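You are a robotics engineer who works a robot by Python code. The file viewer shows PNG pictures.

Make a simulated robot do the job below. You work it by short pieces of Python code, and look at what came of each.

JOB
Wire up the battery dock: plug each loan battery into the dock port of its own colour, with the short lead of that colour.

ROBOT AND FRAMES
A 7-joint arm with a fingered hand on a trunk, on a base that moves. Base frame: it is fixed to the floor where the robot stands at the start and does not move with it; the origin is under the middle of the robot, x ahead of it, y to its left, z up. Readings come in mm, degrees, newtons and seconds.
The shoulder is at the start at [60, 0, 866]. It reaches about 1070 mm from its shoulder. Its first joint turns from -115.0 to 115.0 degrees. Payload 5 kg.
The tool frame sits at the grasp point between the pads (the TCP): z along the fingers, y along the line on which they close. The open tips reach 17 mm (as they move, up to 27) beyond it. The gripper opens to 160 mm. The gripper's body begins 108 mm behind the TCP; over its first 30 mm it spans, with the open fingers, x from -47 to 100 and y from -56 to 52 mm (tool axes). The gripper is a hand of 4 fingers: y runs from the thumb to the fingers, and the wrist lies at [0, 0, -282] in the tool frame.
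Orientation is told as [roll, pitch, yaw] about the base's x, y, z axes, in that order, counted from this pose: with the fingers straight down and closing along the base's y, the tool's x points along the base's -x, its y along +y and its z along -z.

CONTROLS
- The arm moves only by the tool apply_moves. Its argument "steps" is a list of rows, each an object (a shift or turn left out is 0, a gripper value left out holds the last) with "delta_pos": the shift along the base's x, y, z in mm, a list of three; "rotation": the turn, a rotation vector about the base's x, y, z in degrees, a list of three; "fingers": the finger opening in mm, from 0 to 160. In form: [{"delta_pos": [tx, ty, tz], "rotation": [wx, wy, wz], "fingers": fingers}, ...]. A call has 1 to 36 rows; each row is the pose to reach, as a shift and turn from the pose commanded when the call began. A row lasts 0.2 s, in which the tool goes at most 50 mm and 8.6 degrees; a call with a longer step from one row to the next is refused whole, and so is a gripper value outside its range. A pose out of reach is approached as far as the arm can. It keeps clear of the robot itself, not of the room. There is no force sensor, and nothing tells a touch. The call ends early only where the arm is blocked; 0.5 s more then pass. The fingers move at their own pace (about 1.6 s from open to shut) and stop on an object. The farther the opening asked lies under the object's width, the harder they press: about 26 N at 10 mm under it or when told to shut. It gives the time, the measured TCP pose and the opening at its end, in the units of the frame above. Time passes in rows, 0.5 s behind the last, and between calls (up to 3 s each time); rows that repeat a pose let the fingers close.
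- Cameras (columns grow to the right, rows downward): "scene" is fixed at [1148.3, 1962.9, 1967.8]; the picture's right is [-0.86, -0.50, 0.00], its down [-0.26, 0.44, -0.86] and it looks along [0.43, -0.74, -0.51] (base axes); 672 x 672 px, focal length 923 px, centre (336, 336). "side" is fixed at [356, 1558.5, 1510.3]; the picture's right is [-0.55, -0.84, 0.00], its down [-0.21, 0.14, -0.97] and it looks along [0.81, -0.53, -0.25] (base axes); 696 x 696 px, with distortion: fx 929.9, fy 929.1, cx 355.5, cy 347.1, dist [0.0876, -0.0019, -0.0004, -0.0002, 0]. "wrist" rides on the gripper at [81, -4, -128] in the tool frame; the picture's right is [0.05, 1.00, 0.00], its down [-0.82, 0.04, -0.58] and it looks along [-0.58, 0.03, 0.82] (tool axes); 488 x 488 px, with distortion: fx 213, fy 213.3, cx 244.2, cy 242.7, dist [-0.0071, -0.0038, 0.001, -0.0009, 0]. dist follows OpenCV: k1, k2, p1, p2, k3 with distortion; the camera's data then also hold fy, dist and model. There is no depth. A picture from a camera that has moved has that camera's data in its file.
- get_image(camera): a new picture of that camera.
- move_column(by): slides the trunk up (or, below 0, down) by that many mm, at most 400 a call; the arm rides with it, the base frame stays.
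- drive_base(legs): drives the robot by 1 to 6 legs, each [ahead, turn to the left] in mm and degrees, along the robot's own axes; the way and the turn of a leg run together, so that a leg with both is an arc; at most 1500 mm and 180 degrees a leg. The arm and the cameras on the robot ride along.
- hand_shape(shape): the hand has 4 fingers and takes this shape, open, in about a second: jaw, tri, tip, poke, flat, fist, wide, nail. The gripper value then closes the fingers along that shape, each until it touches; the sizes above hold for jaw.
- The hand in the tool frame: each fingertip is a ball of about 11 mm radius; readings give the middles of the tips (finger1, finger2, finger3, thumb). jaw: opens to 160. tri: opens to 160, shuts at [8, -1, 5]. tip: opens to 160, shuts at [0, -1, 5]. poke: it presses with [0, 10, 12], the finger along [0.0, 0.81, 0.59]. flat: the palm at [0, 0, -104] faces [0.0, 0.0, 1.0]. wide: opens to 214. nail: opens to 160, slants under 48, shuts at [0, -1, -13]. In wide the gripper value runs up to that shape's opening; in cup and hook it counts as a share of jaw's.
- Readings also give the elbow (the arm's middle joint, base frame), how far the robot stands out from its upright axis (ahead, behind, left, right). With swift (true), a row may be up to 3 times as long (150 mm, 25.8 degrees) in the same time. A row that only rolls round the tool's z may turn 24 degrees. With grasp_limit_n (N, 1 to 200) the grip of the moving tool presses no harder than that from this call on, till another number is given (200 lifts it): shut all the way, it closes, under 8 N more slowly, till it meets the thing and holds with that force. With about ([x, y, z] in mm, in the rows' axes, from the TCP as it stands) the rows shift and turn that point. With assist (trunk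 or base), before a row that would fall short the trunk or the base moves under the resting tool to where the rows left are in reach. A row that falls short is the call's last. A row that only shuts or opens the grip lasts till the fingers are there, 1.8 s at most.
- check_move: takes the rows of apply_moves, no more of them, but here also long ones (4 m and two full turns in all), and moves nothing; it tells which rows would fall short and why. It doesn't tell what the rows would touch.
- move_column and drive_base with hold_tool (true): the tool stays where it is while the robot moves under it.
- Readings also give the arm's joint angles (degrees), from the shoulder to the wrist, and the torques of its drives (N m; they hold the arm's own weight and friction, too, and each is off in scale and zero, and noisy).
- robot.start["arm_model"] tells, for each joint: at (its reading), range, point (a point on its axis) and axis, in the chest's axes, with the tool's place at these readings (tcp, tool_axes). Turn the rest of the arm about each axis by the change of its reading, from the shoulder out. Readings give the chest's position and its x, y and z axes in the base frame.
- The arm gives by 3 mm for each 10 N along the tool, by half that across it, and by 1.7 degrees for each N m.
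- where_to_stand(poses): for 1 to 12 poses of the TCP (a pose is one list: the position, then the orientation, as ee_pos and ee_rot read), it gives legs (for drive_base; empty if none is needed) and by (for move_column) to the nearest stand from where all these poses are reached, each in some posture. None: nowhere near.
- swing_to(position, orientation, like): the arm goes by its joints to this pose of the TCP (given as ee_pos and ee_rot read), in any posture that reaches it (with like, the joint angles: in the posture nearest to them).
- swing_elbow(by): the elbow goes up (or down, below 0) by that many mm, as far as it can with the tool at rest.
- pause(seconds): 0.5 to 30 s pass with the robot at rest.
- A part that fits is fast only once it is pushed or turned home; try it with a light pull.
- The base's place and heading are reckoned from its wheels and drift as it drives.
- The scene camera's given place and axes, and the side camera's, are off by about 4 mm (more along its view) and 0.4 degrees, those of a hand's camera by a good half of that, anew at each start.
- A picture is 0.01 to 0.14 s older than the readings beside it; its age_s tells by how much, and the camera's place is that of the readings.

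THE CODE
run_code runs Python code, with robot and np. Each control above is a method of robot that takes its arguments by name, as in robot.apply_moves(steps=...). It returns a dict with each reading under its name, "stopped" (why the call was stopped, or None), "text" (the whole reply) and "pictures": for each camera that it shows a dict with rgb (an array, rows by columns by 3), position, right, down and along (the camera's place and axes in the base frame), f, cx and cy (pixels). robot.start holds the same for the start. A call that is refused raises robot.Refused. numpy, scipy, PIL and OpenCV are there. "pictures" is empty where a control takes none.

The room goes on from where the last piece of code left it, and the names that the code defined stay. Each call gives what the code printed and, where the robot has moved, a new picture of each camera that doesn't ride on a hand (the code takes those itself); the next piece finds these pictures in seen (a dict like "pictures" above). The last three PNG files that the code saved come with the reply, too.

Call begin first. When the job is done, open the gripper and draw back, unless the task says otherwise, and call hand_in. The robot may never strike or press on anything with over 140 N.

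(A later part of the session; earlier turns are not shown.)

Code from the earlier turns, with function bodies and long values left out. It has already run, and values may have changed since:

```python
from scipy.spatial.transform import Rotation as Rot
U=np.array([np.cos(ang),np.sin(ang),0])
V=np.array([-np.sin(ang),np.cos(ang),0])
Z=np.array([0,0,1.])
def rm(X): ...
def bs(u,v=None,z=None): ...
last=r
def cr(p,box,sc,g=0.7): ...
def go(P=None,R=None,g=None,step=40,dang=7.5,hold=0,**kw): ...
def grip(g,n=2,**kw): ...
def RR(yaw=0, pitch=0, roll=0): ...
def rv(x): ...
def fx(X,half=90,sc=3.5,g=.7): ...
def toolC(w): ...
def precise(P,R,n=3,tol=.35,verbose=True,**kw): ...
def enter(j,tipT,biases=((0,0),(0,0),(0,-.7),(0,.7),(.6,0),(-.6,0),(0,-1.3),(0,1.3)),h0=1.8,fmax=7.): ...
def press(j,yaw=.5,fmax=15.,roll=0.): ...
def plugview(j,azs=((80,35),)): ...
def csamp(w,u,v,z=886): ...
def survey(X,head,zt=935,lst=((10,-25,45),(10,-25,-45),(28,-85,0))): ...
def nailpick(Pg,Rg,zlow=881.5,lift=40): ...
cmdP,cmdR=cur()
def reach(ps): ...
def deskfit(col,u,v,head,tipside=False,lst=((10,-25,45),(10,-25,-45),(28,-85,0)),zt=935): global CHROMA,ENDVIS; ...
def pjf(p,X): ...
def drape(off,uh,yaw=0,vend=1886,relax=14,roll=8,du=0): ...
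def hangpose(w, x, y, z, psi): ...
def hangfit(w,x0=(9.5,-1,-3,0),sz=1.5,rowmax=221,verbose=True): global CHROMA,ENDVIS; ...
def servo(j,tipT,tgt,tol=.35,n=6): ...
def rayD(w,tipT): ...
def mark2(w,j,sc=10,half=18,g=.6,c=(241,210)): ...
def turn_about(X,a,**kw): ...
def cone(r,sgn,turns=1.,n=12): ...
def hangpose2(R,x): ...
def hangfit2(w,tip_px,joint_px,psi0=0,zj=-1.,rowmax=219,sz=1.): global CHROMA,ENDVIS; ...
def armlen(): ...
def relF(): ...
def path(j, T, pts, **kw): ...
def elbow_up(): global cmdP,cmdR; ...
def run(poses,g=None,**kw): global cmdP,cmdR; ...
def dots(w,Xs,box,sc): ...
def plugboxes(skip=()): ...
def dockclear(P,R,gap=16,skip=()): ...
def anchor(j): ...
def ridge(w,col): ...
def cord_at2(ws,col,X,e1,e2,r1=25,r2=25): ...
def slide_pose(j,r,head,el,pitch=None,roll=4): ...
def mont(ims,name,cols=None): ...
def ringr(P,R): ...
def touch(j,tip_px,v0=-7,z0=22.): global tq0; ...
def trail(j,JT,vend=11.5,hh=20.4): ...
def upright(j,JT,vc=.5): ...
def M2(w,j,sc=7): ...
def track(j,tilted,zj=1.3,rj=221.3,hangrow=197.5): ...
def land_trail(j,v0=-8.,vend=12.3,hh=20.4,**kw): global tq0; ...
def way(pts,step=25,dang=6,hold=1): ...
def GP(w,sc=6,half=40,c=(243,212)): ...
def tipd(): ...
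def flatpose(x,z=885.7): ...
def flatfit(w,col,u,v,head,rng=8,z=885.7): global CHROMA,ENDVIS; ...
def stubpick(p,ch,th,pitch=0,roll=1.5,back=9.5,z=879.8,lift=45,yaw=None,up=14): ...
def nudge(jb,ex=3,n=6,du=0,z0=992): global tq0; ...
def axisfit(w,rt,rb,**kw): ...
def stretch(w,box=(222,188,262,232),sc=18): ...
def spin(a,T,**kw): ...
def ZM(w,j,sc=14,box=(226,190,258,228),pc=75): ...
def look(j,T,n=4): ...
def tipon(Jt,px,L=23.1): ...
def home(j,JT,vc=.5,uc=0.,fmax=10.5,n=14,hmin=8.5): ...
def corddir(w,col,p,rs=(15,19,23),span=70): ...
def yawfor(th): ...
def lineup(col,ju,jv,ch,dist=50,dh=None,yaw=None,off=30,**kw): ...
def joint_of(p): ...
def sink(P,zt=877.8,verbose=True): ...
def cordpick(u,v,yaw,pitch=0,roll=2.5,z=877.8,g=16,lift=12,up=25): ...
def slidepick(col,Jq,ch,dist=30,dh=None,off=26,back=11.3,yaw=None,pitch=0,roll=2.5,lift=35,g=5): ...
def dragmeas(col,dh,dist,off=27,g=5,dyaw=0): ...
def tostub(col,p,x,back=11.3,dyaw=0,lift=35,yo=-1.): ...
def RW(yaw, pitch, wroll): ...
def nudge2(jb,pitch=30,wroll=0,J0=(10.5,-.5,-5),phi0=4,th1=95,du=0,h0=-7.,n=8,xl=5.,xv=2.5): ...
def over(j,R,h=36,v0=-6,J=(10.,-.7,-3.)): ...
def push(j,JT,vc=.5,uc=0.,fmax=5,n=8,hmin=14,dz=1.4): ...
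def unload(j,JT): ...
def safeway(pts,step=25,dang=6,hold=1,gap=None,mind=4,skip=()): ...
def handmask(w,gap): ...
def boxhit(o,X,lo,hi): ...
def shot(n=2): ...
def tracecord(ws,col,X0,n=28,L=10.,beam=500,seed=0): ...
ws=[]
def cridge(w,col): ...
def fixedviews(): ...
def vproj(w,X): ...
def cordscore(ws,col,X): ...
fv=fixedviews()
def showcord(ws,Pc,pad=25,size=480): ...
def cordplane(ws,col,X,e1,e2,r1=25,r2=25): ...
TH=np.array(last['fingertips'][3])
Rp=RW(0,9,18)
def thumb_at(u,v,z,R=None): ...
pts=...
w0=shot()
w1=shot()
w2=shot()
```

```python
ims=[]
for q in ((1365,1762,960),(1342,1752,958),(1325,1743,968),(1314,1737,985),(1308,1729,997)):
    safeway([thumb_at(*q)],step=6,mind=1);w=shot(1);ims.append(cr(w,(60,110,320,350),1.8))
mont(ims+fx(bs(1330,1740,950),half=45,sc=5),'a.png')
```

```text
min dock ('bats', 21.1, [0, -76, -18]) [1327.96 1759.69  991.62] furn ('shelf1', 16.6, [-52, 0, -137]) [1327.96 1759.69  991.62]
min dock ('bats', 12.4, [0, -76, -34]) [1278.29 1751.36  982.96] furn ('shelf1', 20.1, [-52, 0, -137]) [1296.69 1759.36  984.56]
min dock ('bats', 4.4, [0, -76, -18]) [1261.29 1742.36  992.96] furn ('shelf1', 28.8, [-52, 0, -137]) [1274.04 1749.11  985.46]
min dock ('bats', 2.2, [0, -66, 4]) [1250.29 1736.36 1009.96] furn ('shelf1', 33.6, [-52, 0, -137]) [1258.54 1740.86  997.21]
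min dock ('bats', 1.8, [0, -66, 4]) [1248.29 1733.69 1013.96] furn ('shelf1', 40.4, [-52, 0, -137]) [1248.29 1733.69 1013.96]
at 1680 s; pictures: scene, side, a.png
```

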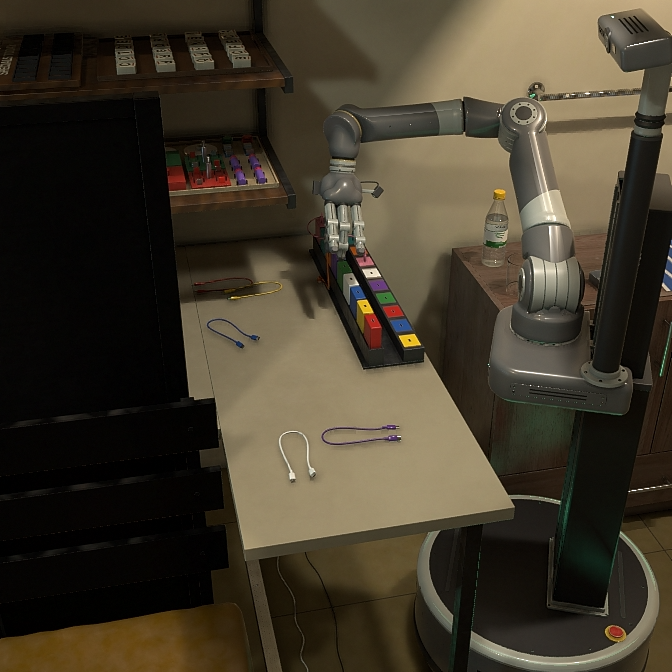

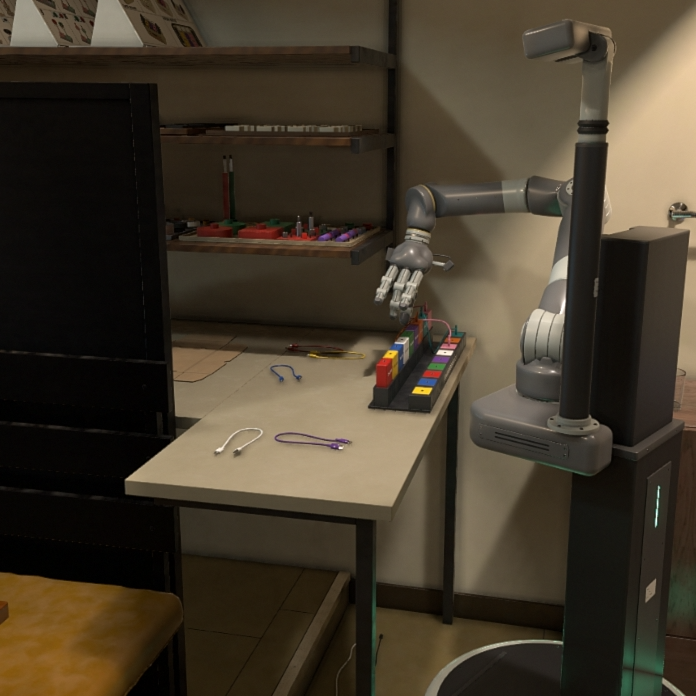

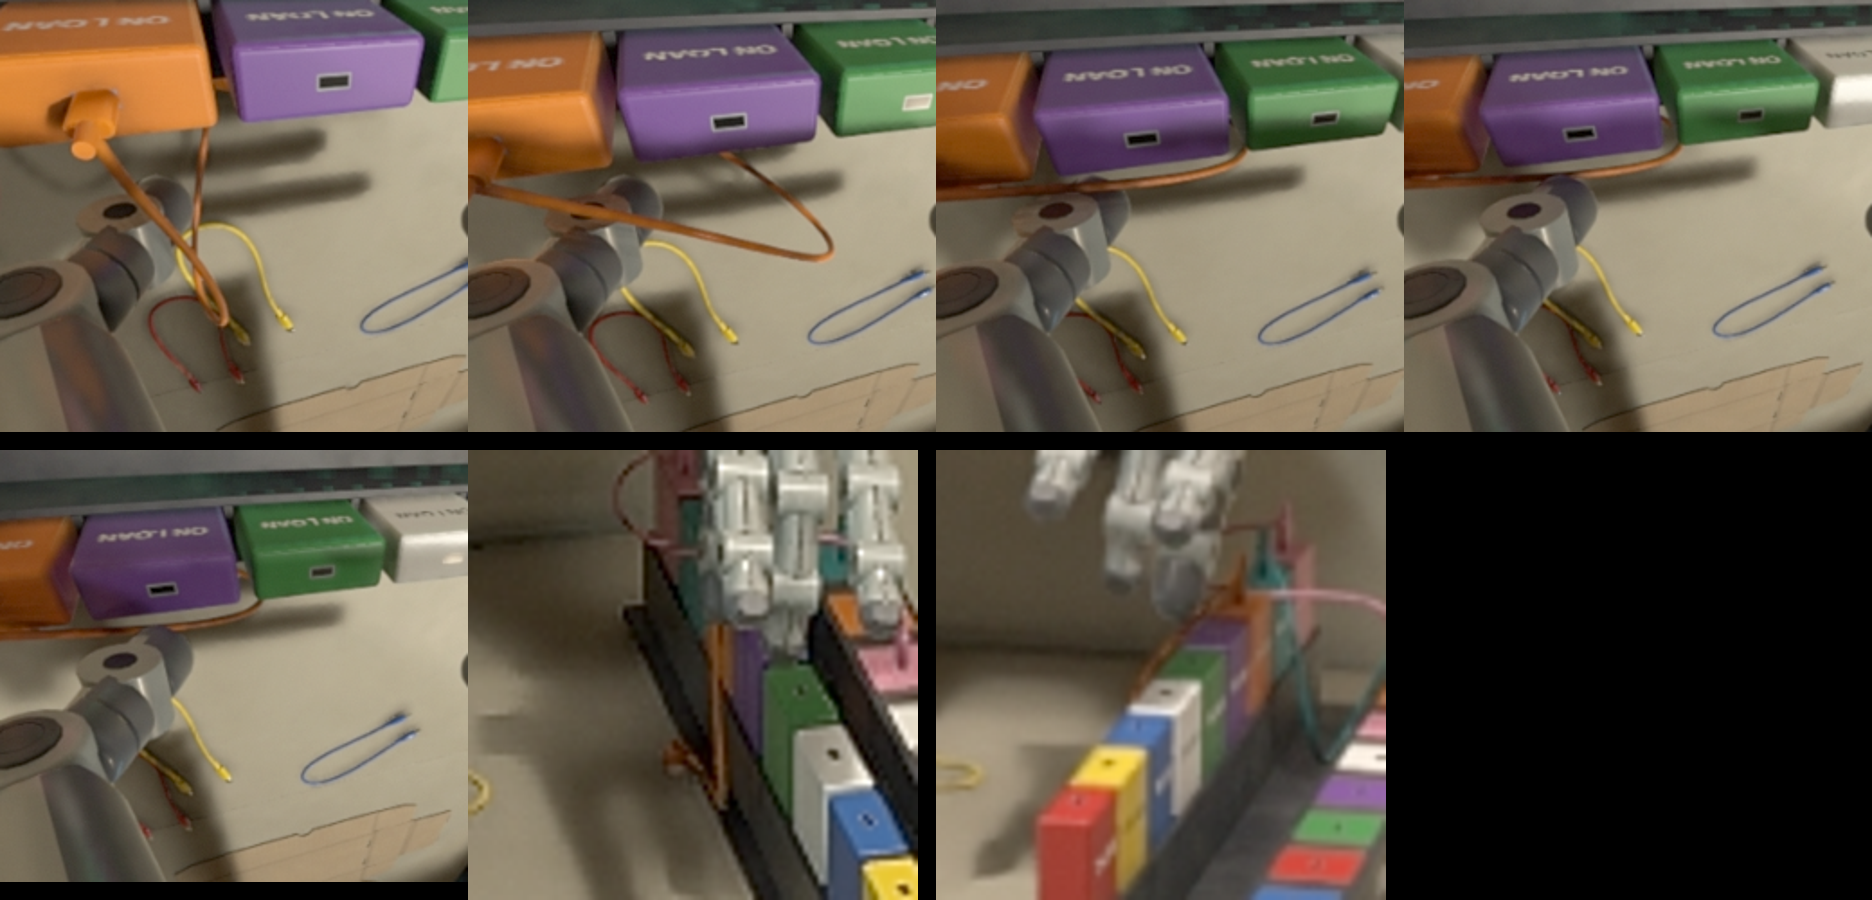

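```python
safeway([thumb_at(1308,1735,1030),(bs(1180,1750,1070),RR(-30,8,5)),(bs(1160,1790,1050),RR(-85,12,0))],step=25);ws=[shot()]
for P_,R_ in ((bs(1150,1850,990),RR(-100,10,0)),(bs(1150,1860,980),RR(-150,0,0))):
    safeway([(P_,R_)],step=25);ws.append(shot())
fv=fixedviews()
mont(showcord(ws+fv,np.array([anchor(15),bs(1220,1730,900),bs(1360,1780,885)]),pad=30,size=620),'a.png')
```

```text
min dock ('bats', 20.0, [0, -72, 14]) [1244.29 1731.36 1038.46] furn ('shelf1', 33.4, [-52, 0, -137]) [1170. 1770. 1060.]
min dock ('bats', 31.0, [0, -72, 14]) [1155. 1820. 1020.] furn ('shelf1', 32.1, [-52, 0, -137]) [1155. 1820. 1020.]
min dock ('bats', 47.9, [0, -76, -18]) [1150.   1851.11  988.89] furn ('shelf1', 15.9, [-20, 26, -145]) [1150. 1860.  980.]
at 1688 s; pictures: scene, side, a.png
```

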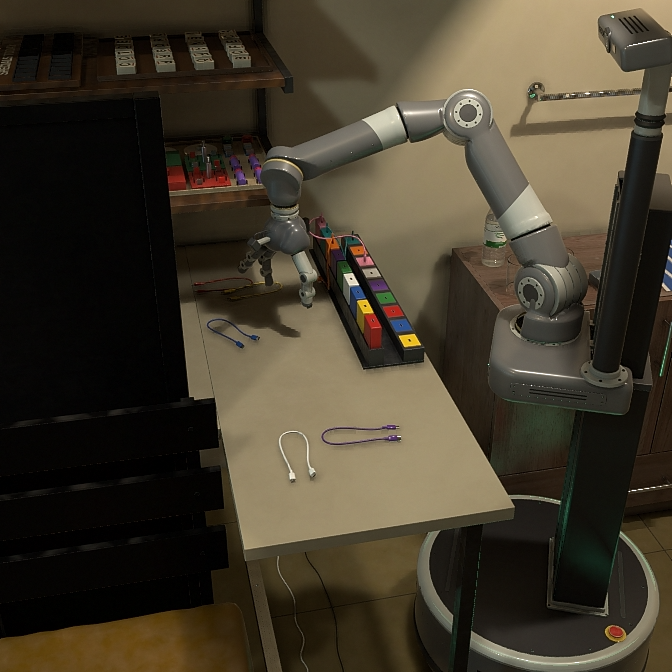

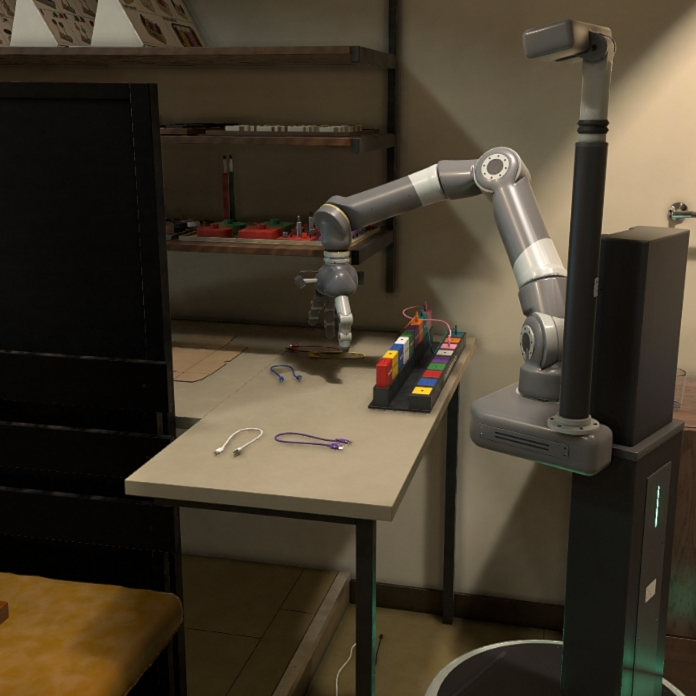

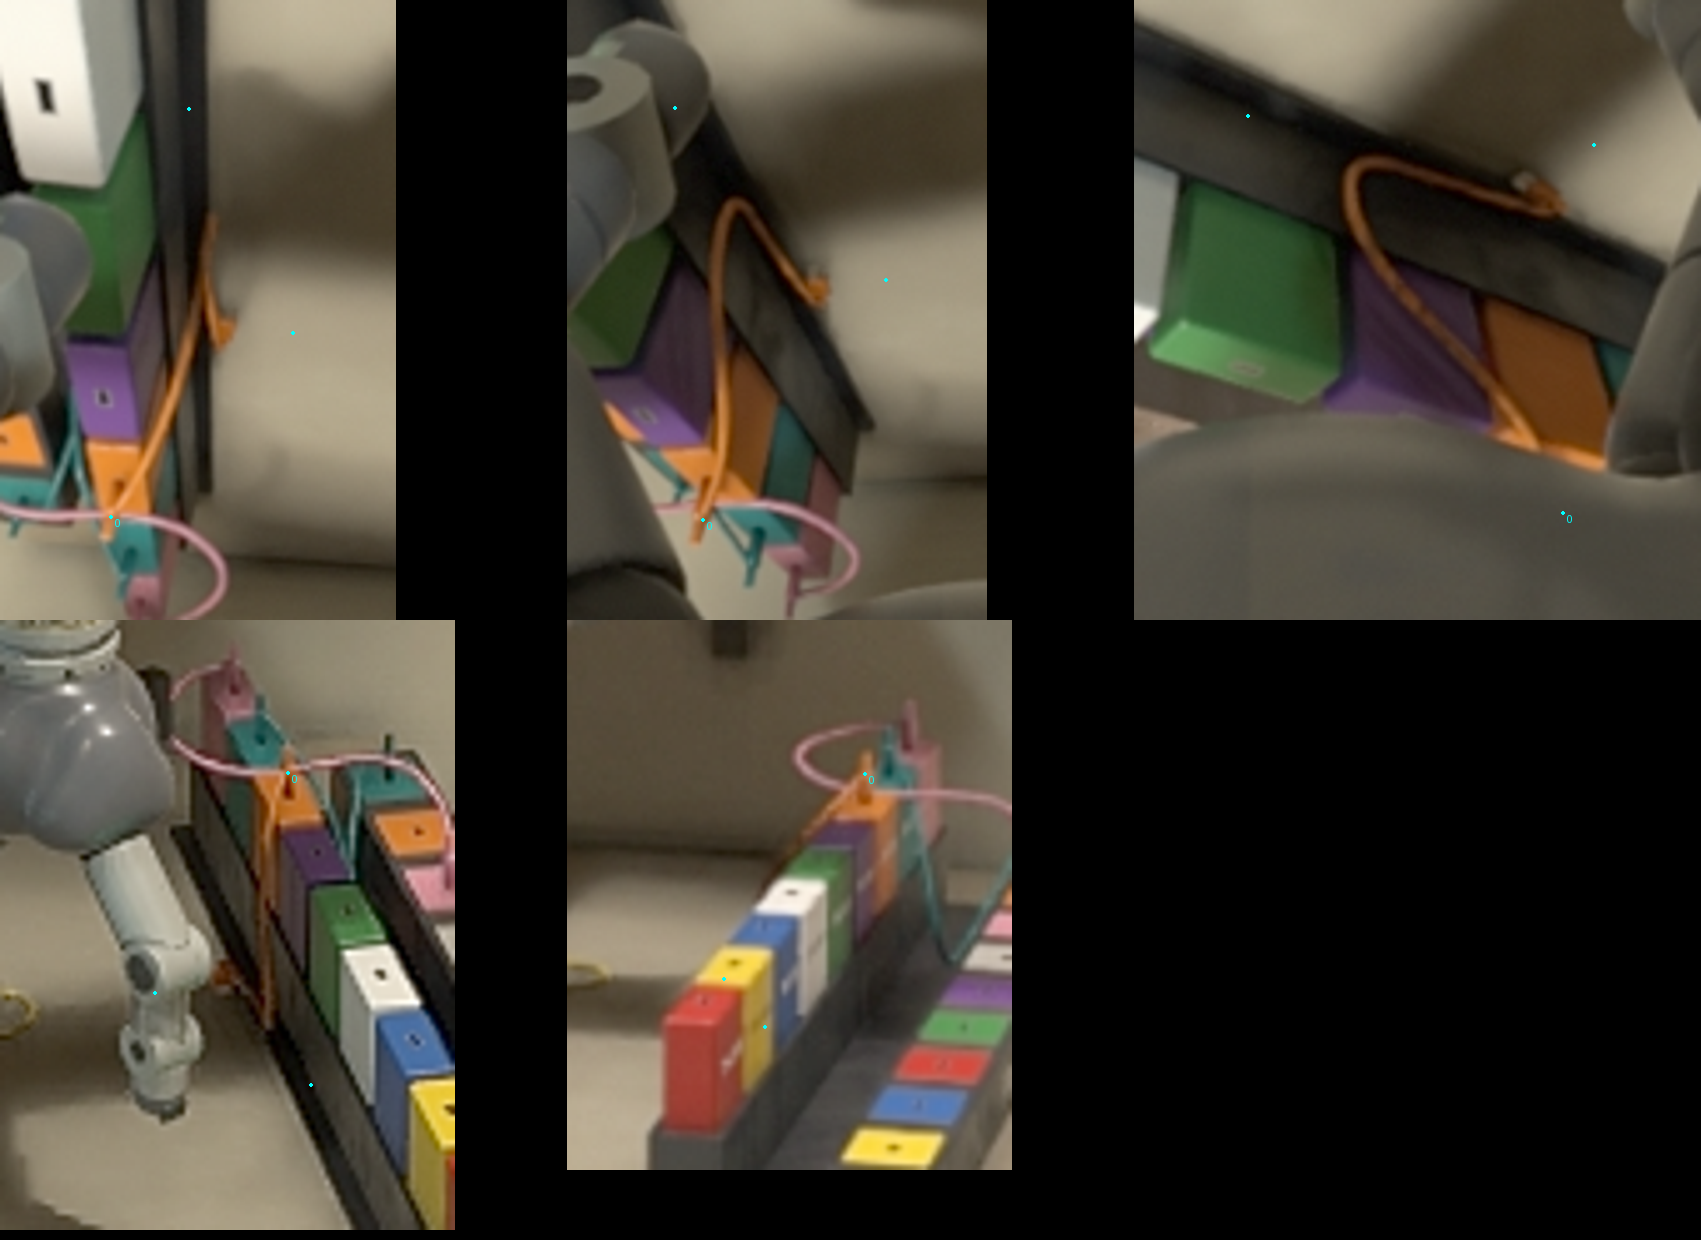

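```python
Rc=RR(-110,16,0)
safeway([(bs(1150,1830,1030),RR(-120,5,0)),(bs(1180,1740,1060),RR(-110,12,0))],step=25);grip(16,5)
ws2=[]
for P_,R_ in ((bs(1330,1690,1040),RR(-100,16,0)),(bs(1335,1735,1025),RR(-110,16,0)),(bs(1346,1719,1005),Rc)):
    safeway([(P_,R_)],step=20);ws2.append(shot())
pts=[]
for u_ in (1355,1348,1341,1334,1320,1300):
    X_,s_=cordplane(ws+ws2[:2],'orange',bs(u_,1724,975),V,Z,22,22);pts.append(X_);print(rm(X_),round(s_,1))
mont(showcord(ws2+ws[:1],np.array([anchor(15)]+pts),pad=30,size=480),'a.png')
```

```text
min dock ('bats', 42.4, [0, -72, 14]) [1157.5 1807.5 1037.5] furn ('shelf1', 12.7, [-30, 57, -72]) [1172.5 1762.5 1052.5]
min dock ('plug15', 49.3, [0, 33, -10]) [1330. 1690. 1040.] furn ('shelf1', 19.9, [-30, 70, -58]) [1198.75 1733.75 1057.5 ]
min dock ('bats', 41.6, [0, -26, -2]) [1335. 1735. 1025.] furn ('shelf1', -0.2, [0, 0, -290]) [1335. 1735. 1025.]
Traceback (most recent call last):
  File "code250", line 5, in <module>
    safeway([(P_,R_)],step=20);ws2.append(shot())
    ~~~~~~~^^^^^^^^^^^^^^^^^^^
  File "code237", line 8, in safeway
    if ds[i][1]<mind or df[k][1]<8: raise RuntimeError('not clear')
                                    ^^^^^^^^^^^^^^^^^^^^^^^^^^^^^^^
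RuntimeError: not clear
at 1696 s; pictures: scene, side
```

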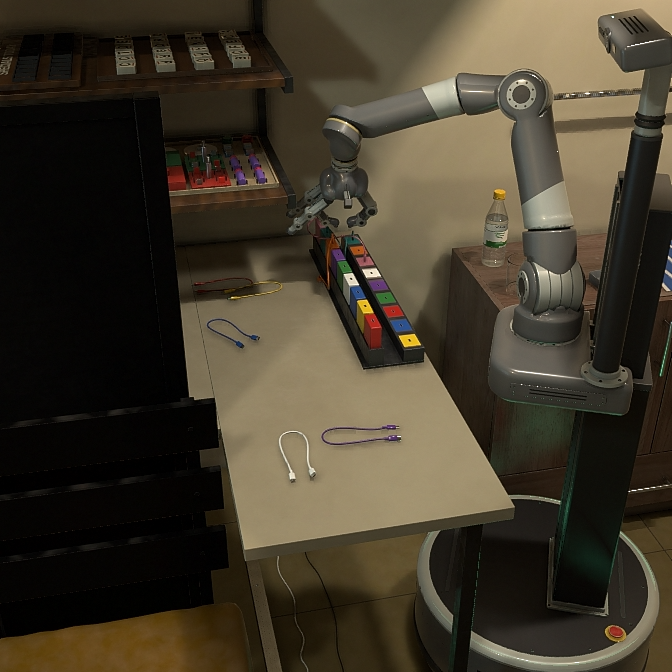

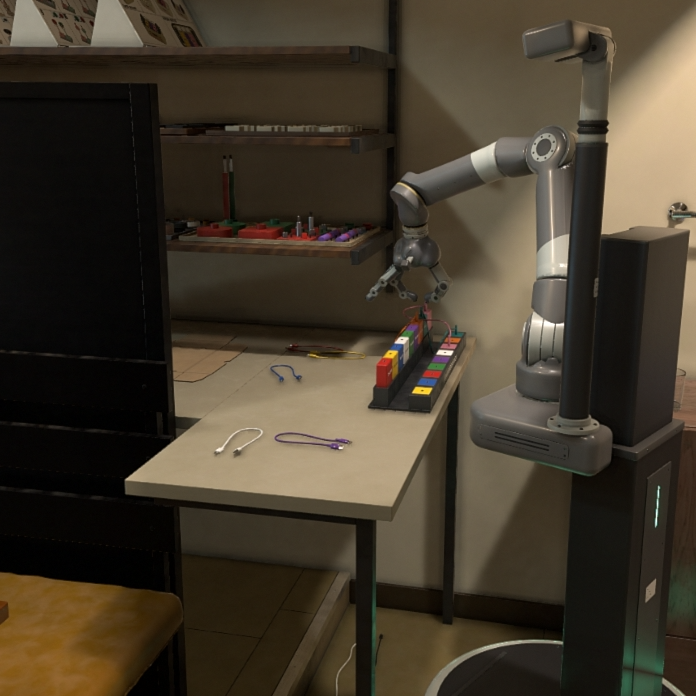

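```python
Rc=RR(-107,16,0)
for P_,R_ in ((bs(1365,1722,1030),RR(-107,10,0)),(bs(1350,1719,1005),Rc)):
    safeway([(P_,R_)],step=20);ws2.append(shot())
pts=[]
for u_ in (1348,1341,1334,1320,1300):
    X_,s_=cordplane(ws+ws2,'orange',bs(u_,1726,972),V,Z,16,20);pts.append(X_);print(rm(X_),round(s_,1))
mont(showcord(ws2+ws[:1],np.array([anchor(15)]+pts),pad=30,size=480),'a.png');print([w['ns'] for w in ws2])
```

```text
min dock ('plug15', 30.4, [0, -26, -2]) [1365. 1722. 1030.] furn ('shelf1', 26.7, [0, 0, -262]) [1365. 1722. 1030.]
min dock ('plug15', 18.1, [0, -21, -14]) [1350. 1719. 1005.] furn ('shelf1', 19.6, [0, 0, -290]) [1350. 1719. 1005.]
[1348.  1726.1  957.6] -11.5
[1341.  1727.5  960.4] -10.9
[1334.  1728.9  971.6] -11.3
[1320.  1733.1  975.1] -11.9
[1300.  1733.8  966. ] -9.8
[(4, 102), (3, 106), (3, 91)]
at 1698 s; pictures: scene, side, a.png
```

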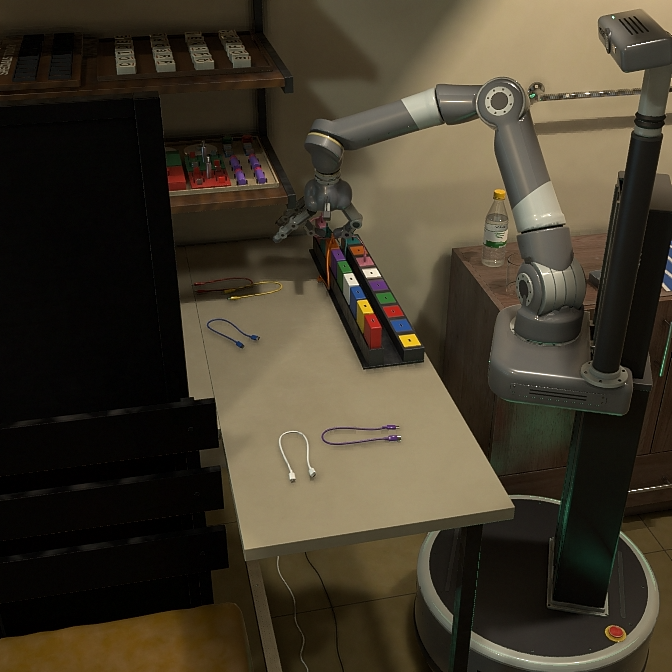

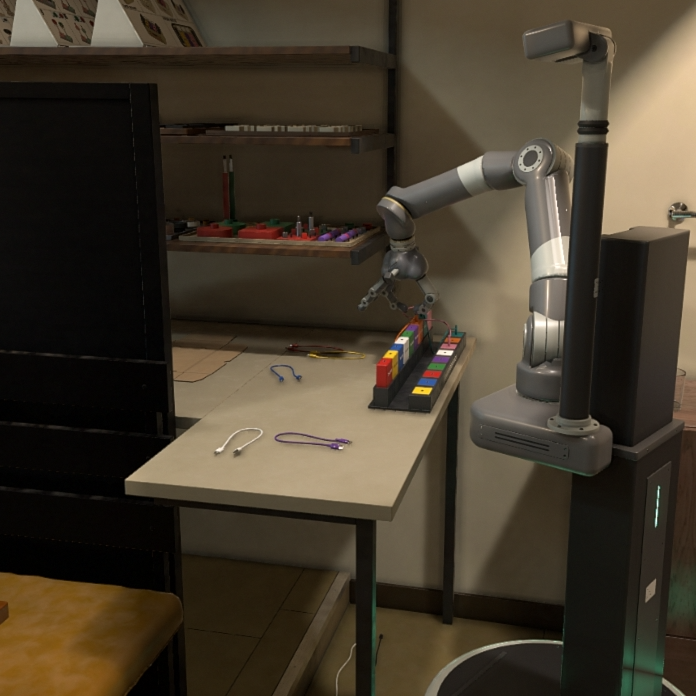

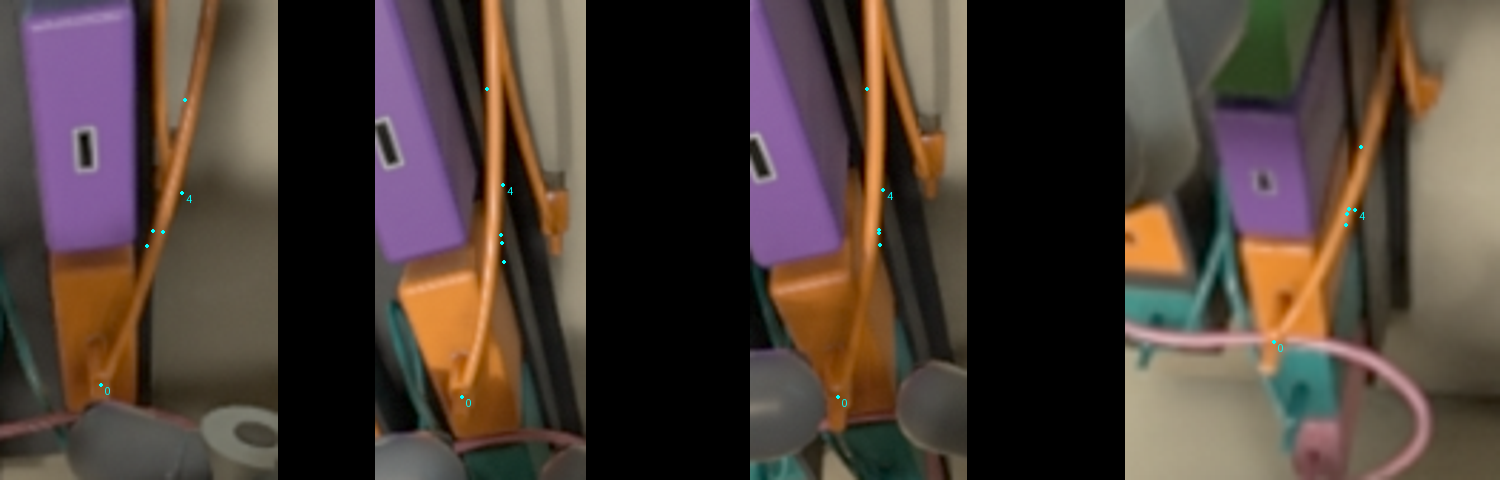

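```python
Rc=RR(-112,16,0);Pc_=bs(1348.5,1721.3,979.3);print(dockclear(Pc_,Rc,14))
go(Pc_+Z*12,Rc,step=6,hold=1);w=precise(Pc_+Z*12,Rc,n=3,tol=.6);ims=[GP(w,6,40,(243,220))];tq0=last['joint torques'][1]
go(cmdP-Z*12.5,step=3,hold=1);w=shot(1);print(rm(toolC(w)[0]),relF());ims.append(GP(w,6,40,(243,220)))
grip(0,4,grasp_limit_n=5);w=shot(1);print('shut',tipd(),rm(toolC(w)[0]),relF());ims.append(GP(w,6,40,(243,220)))
go(cmdP+Z*6,step=3,hold=1);w=shot(1);ims.append(GP(w,6,40,(243,220)))
mont(ims,'a.png')
```

```text
(('bats', -4.1, [0, -25, -2]), ('bats', -4.1, [0, -19, -2]), ('shelf1', 10.8, [0, 0, -290]))
 prec (4, 90) [-0.83 -0.35 -0.21] [-0.31  0.23 -0.46]
 prec (4, 90) [ 0.38  0.98 -0.26] [0.18 0.14 0.08]
 prec (4, 92) [ 0.31 -0.45  0.04] [ 0.06 -0.46  0.09]
[1349.16 1722.38  979.98] 0.15444021851054482
shut 18.799999999999997 [1349.28 1722.44  980.61] 2.0588508839023083
at 1705 s; pictures: scene, side, a.png
```

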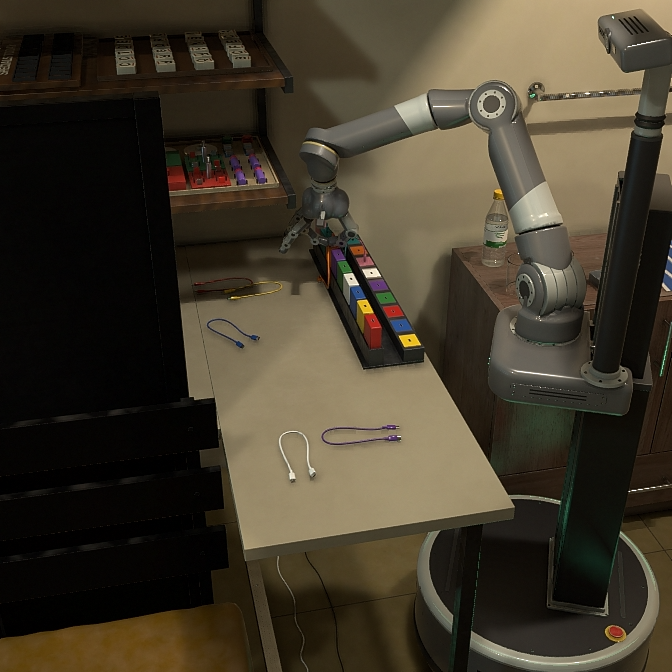

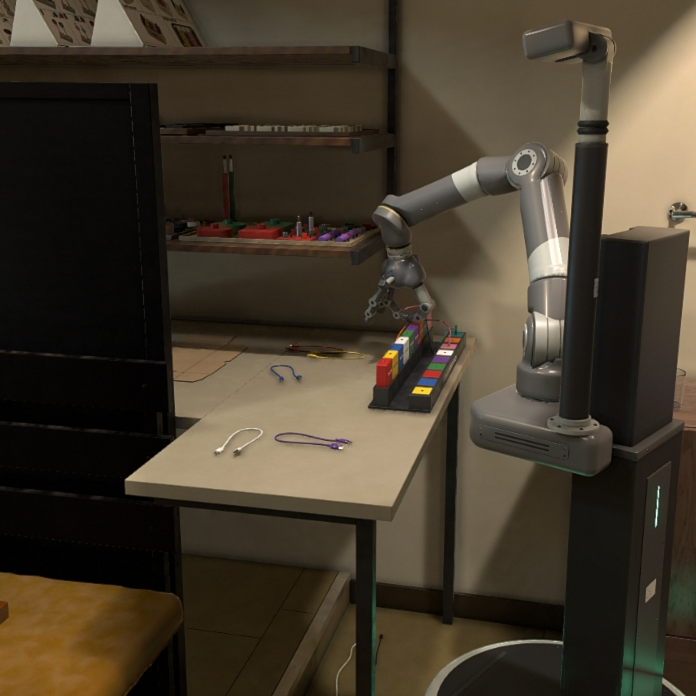

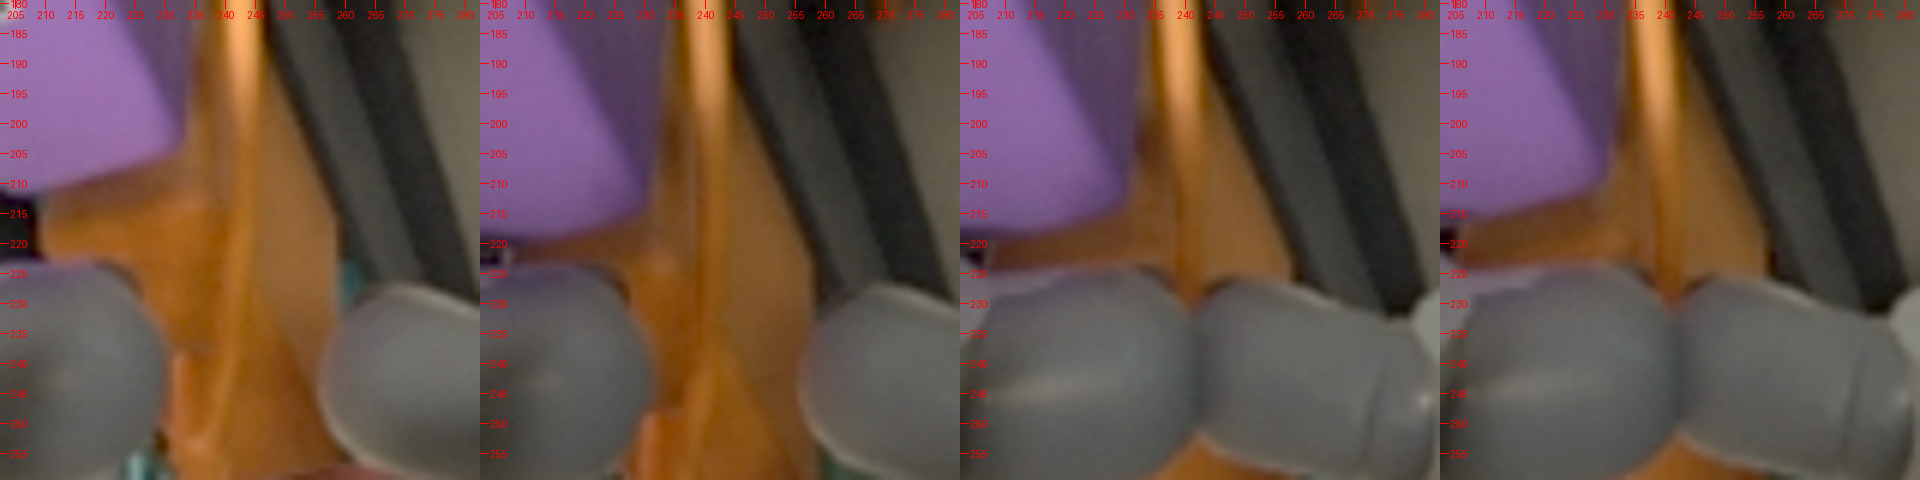

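```python
def orbit(A,Rn,n=4,**kw):
    P0,R0_=cmdP.copy(),cmdR.copy();rvec=Rot.from_matrix(Rn@R0_.T).as_rotvec(degrees=True);ps=[]
    for k in range(1,n+1):
        Q=rv(rvec*k/n);ps.append((A+Q@(P0-A),Q@R0_))
    return run(ps+ps[-1:],**kw)
A=anchor(15)+(cmdP-toolC(w)[0])
orbit(A,RR(-102,12,0));w=shot(1);ims=[cr(w,(144,40,344,290),2.4)];print(rm(toolC(w)[0]),tipd())
orbit(A,RR(-88,12,0));w=shot(1);ims.append(cr(w,(144,40,344,290),2.4));print(rm(toolC(w)[0]),tipd())
mont(ims+fx(bs(1310,1730,950),half=45,sc=5),'a.png')
```

```text
[1345.79 1718.98  986.81] 19.1
[1344.59 1713.16  986.28] 19.1
at 1708 s; pictures: scene, side, a.png
```

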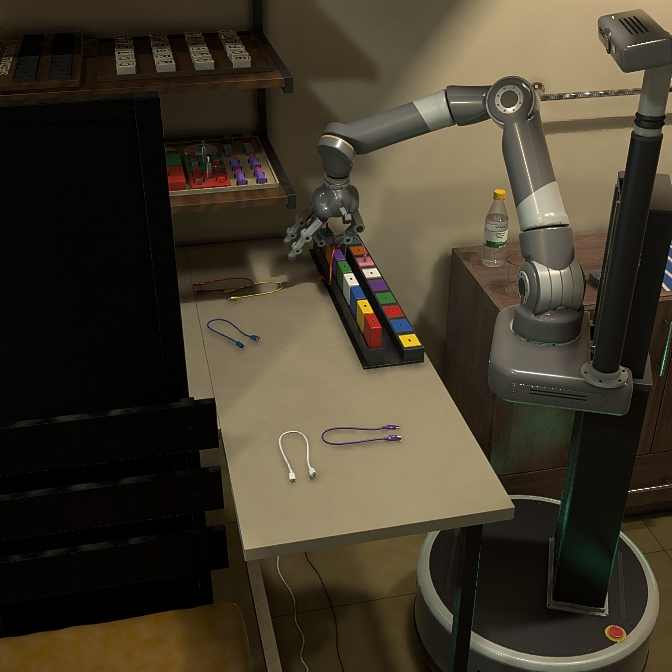

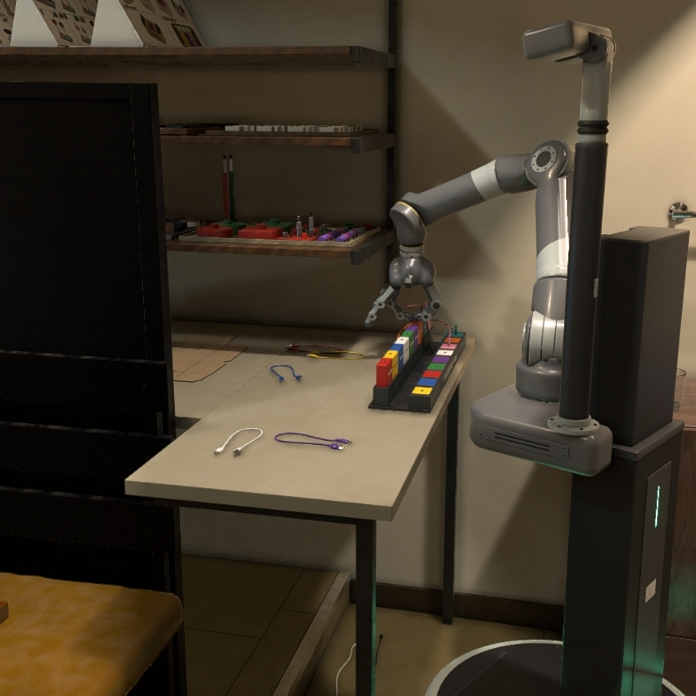

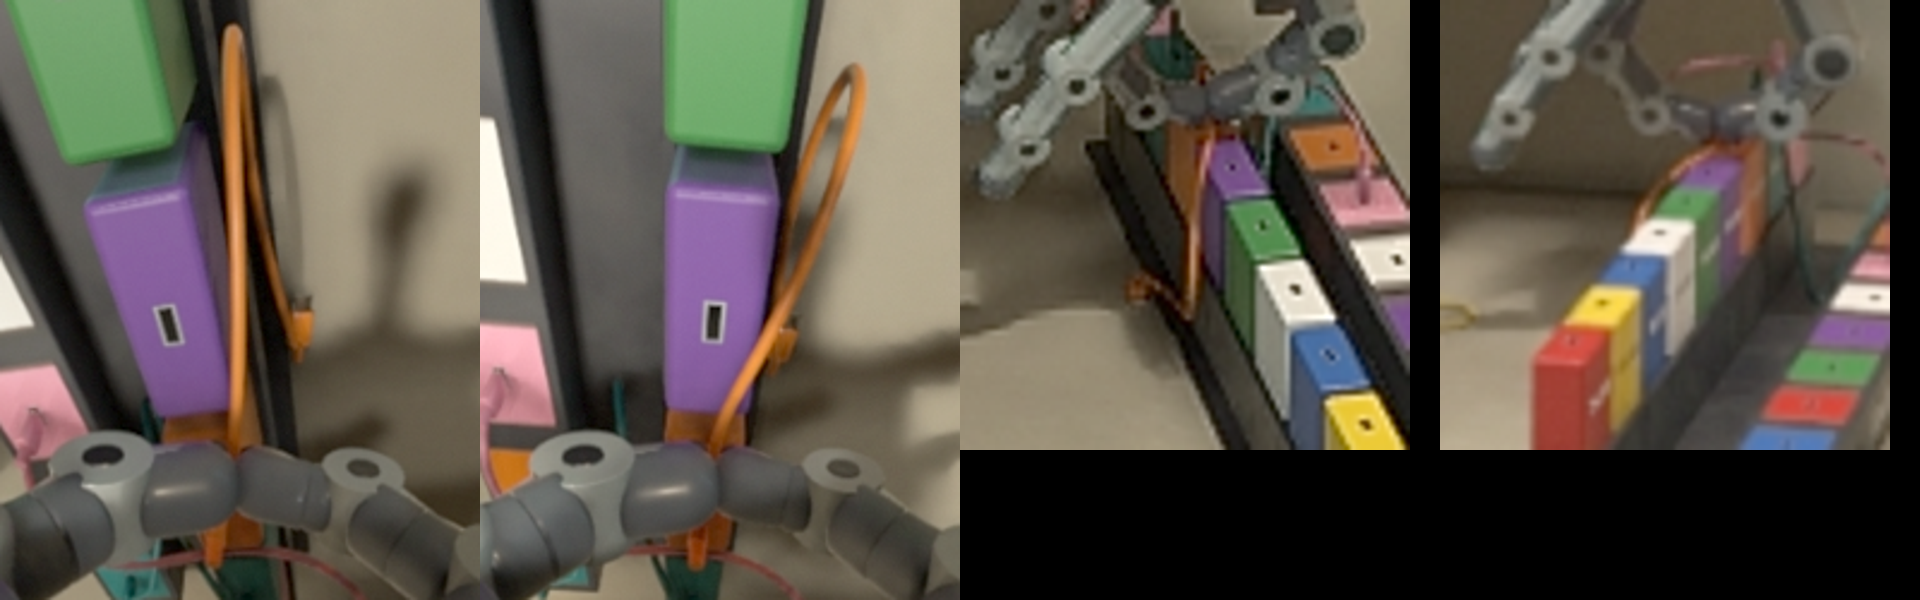

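```python
def track_to(P,R,step=6):
    # one visual correction, then go
    w=shot(1);off=cmdP-toolC(w)[0];go(P+off,R,step=step,dang=3,hold=1);w=shot(1);return w
w=track_to(bs(1346,1712,980.2),RR(-92,12,0));print(rm(toolC(w)[0]),last['joint torques']);ims=[cr(w,(164,60,324,280),2.2)]
grip(3,4,grasp_limit_n=200);print(tipd());w=shot(1);ims.append(cr(w,(164,60,324,280),2.2))
for u_,pi in ((1330,9),(1310,6),(1285,4)):
    w=track_to(bs(u_,1711,979.6),RR(-92,pi,0));print(rm(toolC(w)[0]),last['joint torques'],w['ns']);ims.append(cr(w,(164,60,324,280),2.2))
mont(ims,'a.png')
```

```text
[1345.51 1712.52  981.03] [1.17, -18.41, 5.13, -6.77, -0.89, -0.05, 0.08]
16.2
[1333.63 1711.04  981.28] [-1.31, -16.18, 6.61, -3.72, 1.84, 1.05, 0.08] (4, 80)
[1306.81 1710.97  980.4 ] [-0.53, -16.21, 5.76, -5.4, 0.25, 0.03, 0.11] (3, 102)
[1286.87 1710.79  980.47] [-1.43, -15.02, 5.81, -2.96, 1.51, 0.85, 0.15] (5, 110)
at 1714 s; pictures: scene, side, a.png
```

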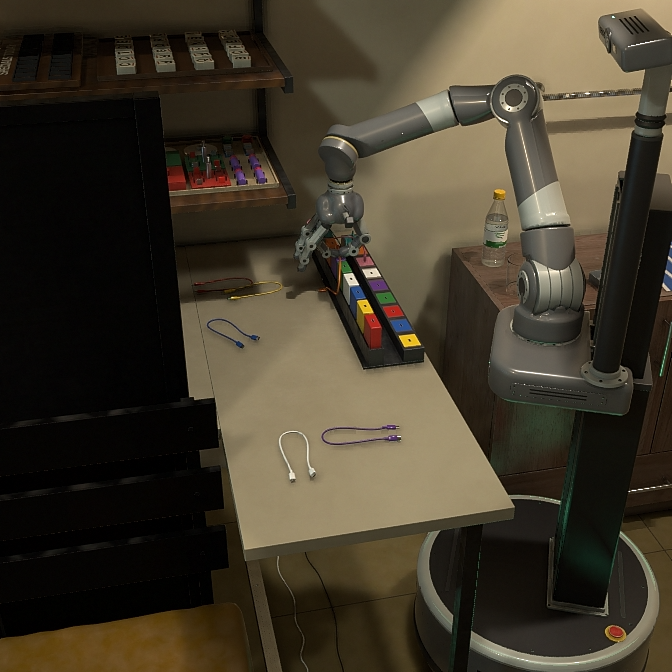

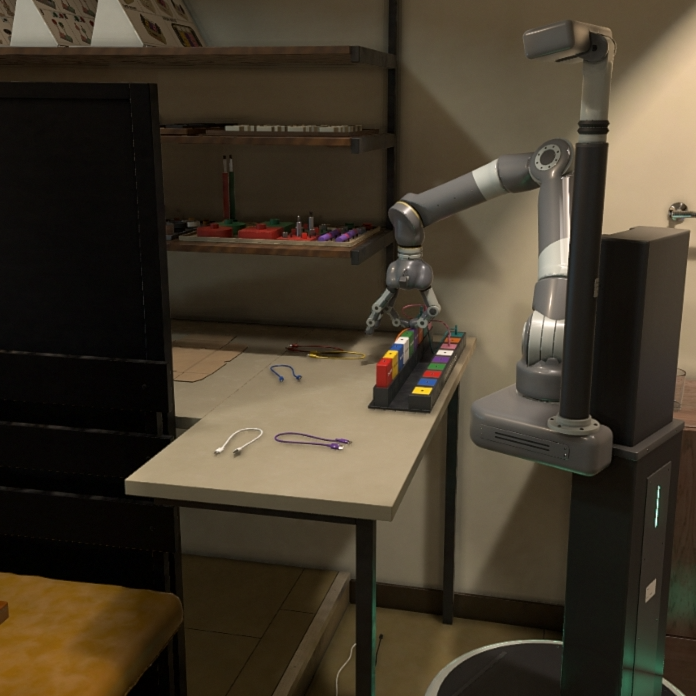

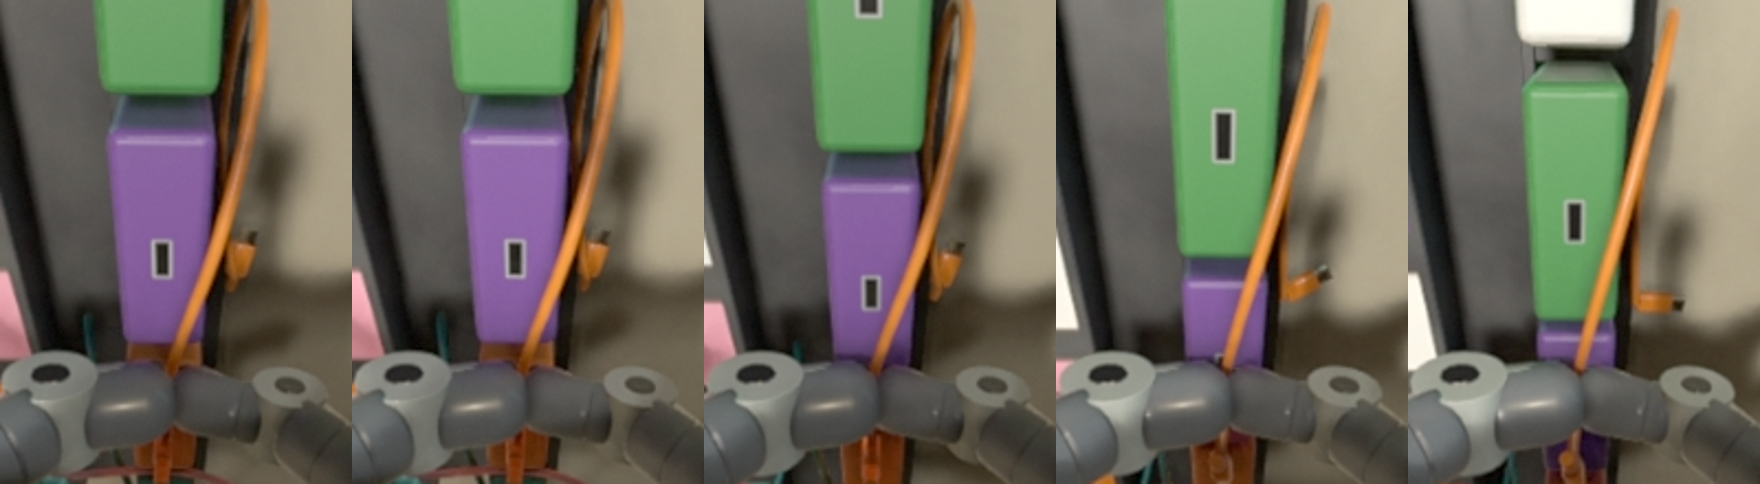

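```python
print(last['finger_gap'],last['fingertips'])
go(cmdP+U*2,step=2);grip(4.8,4,grasp_limit_n=200);print(last['finger_gap'],tipd(),last['joint torques']);w=shot(1);ims=[cr(w,(164,60,324,340),1.8)]
for u_,pi in ((1270,3),(1255,3),(1240,3)):
    w=track_to(bs(u_,1710,979.3),RR(-92,pi,0));print(rm(toolC(w)[0]),last['joint torques'],w['ns']);ims.append(cr(w,(164,60,324,340),1.8))
mont(ims+fx(bs(1290,1730,950),half=45,sc=5),'a.png')
```

```text
0.0 [[30.4, 95.3, 4.2], [0.0, 5.5, -10.3], [-29.7, 95.1, 3.8], [-0.5, -10.4, -13.9]]
3.2 20.6 [0.15, -18.05, 6.41, -6.41, -0.07, 0.02, 0.1]
[1270.05 1710.58  978.21] [0.23, -17.06, 6.26, -6.01, 0.3, 0.12, 0.08] (5, 121)
[1254.46 1710.3   978.84] [0.73, -16.7, 5.82, -6.68, -0.16, -0.08, 0.11] (4, 97)
[1239.71 1708.97  978.77] [1.11, -15.85, 5.95, -6.89, -0.21, -0.04, 0.13] (4, 105)
at 1722 s; pictures: scene, side, a.png
```

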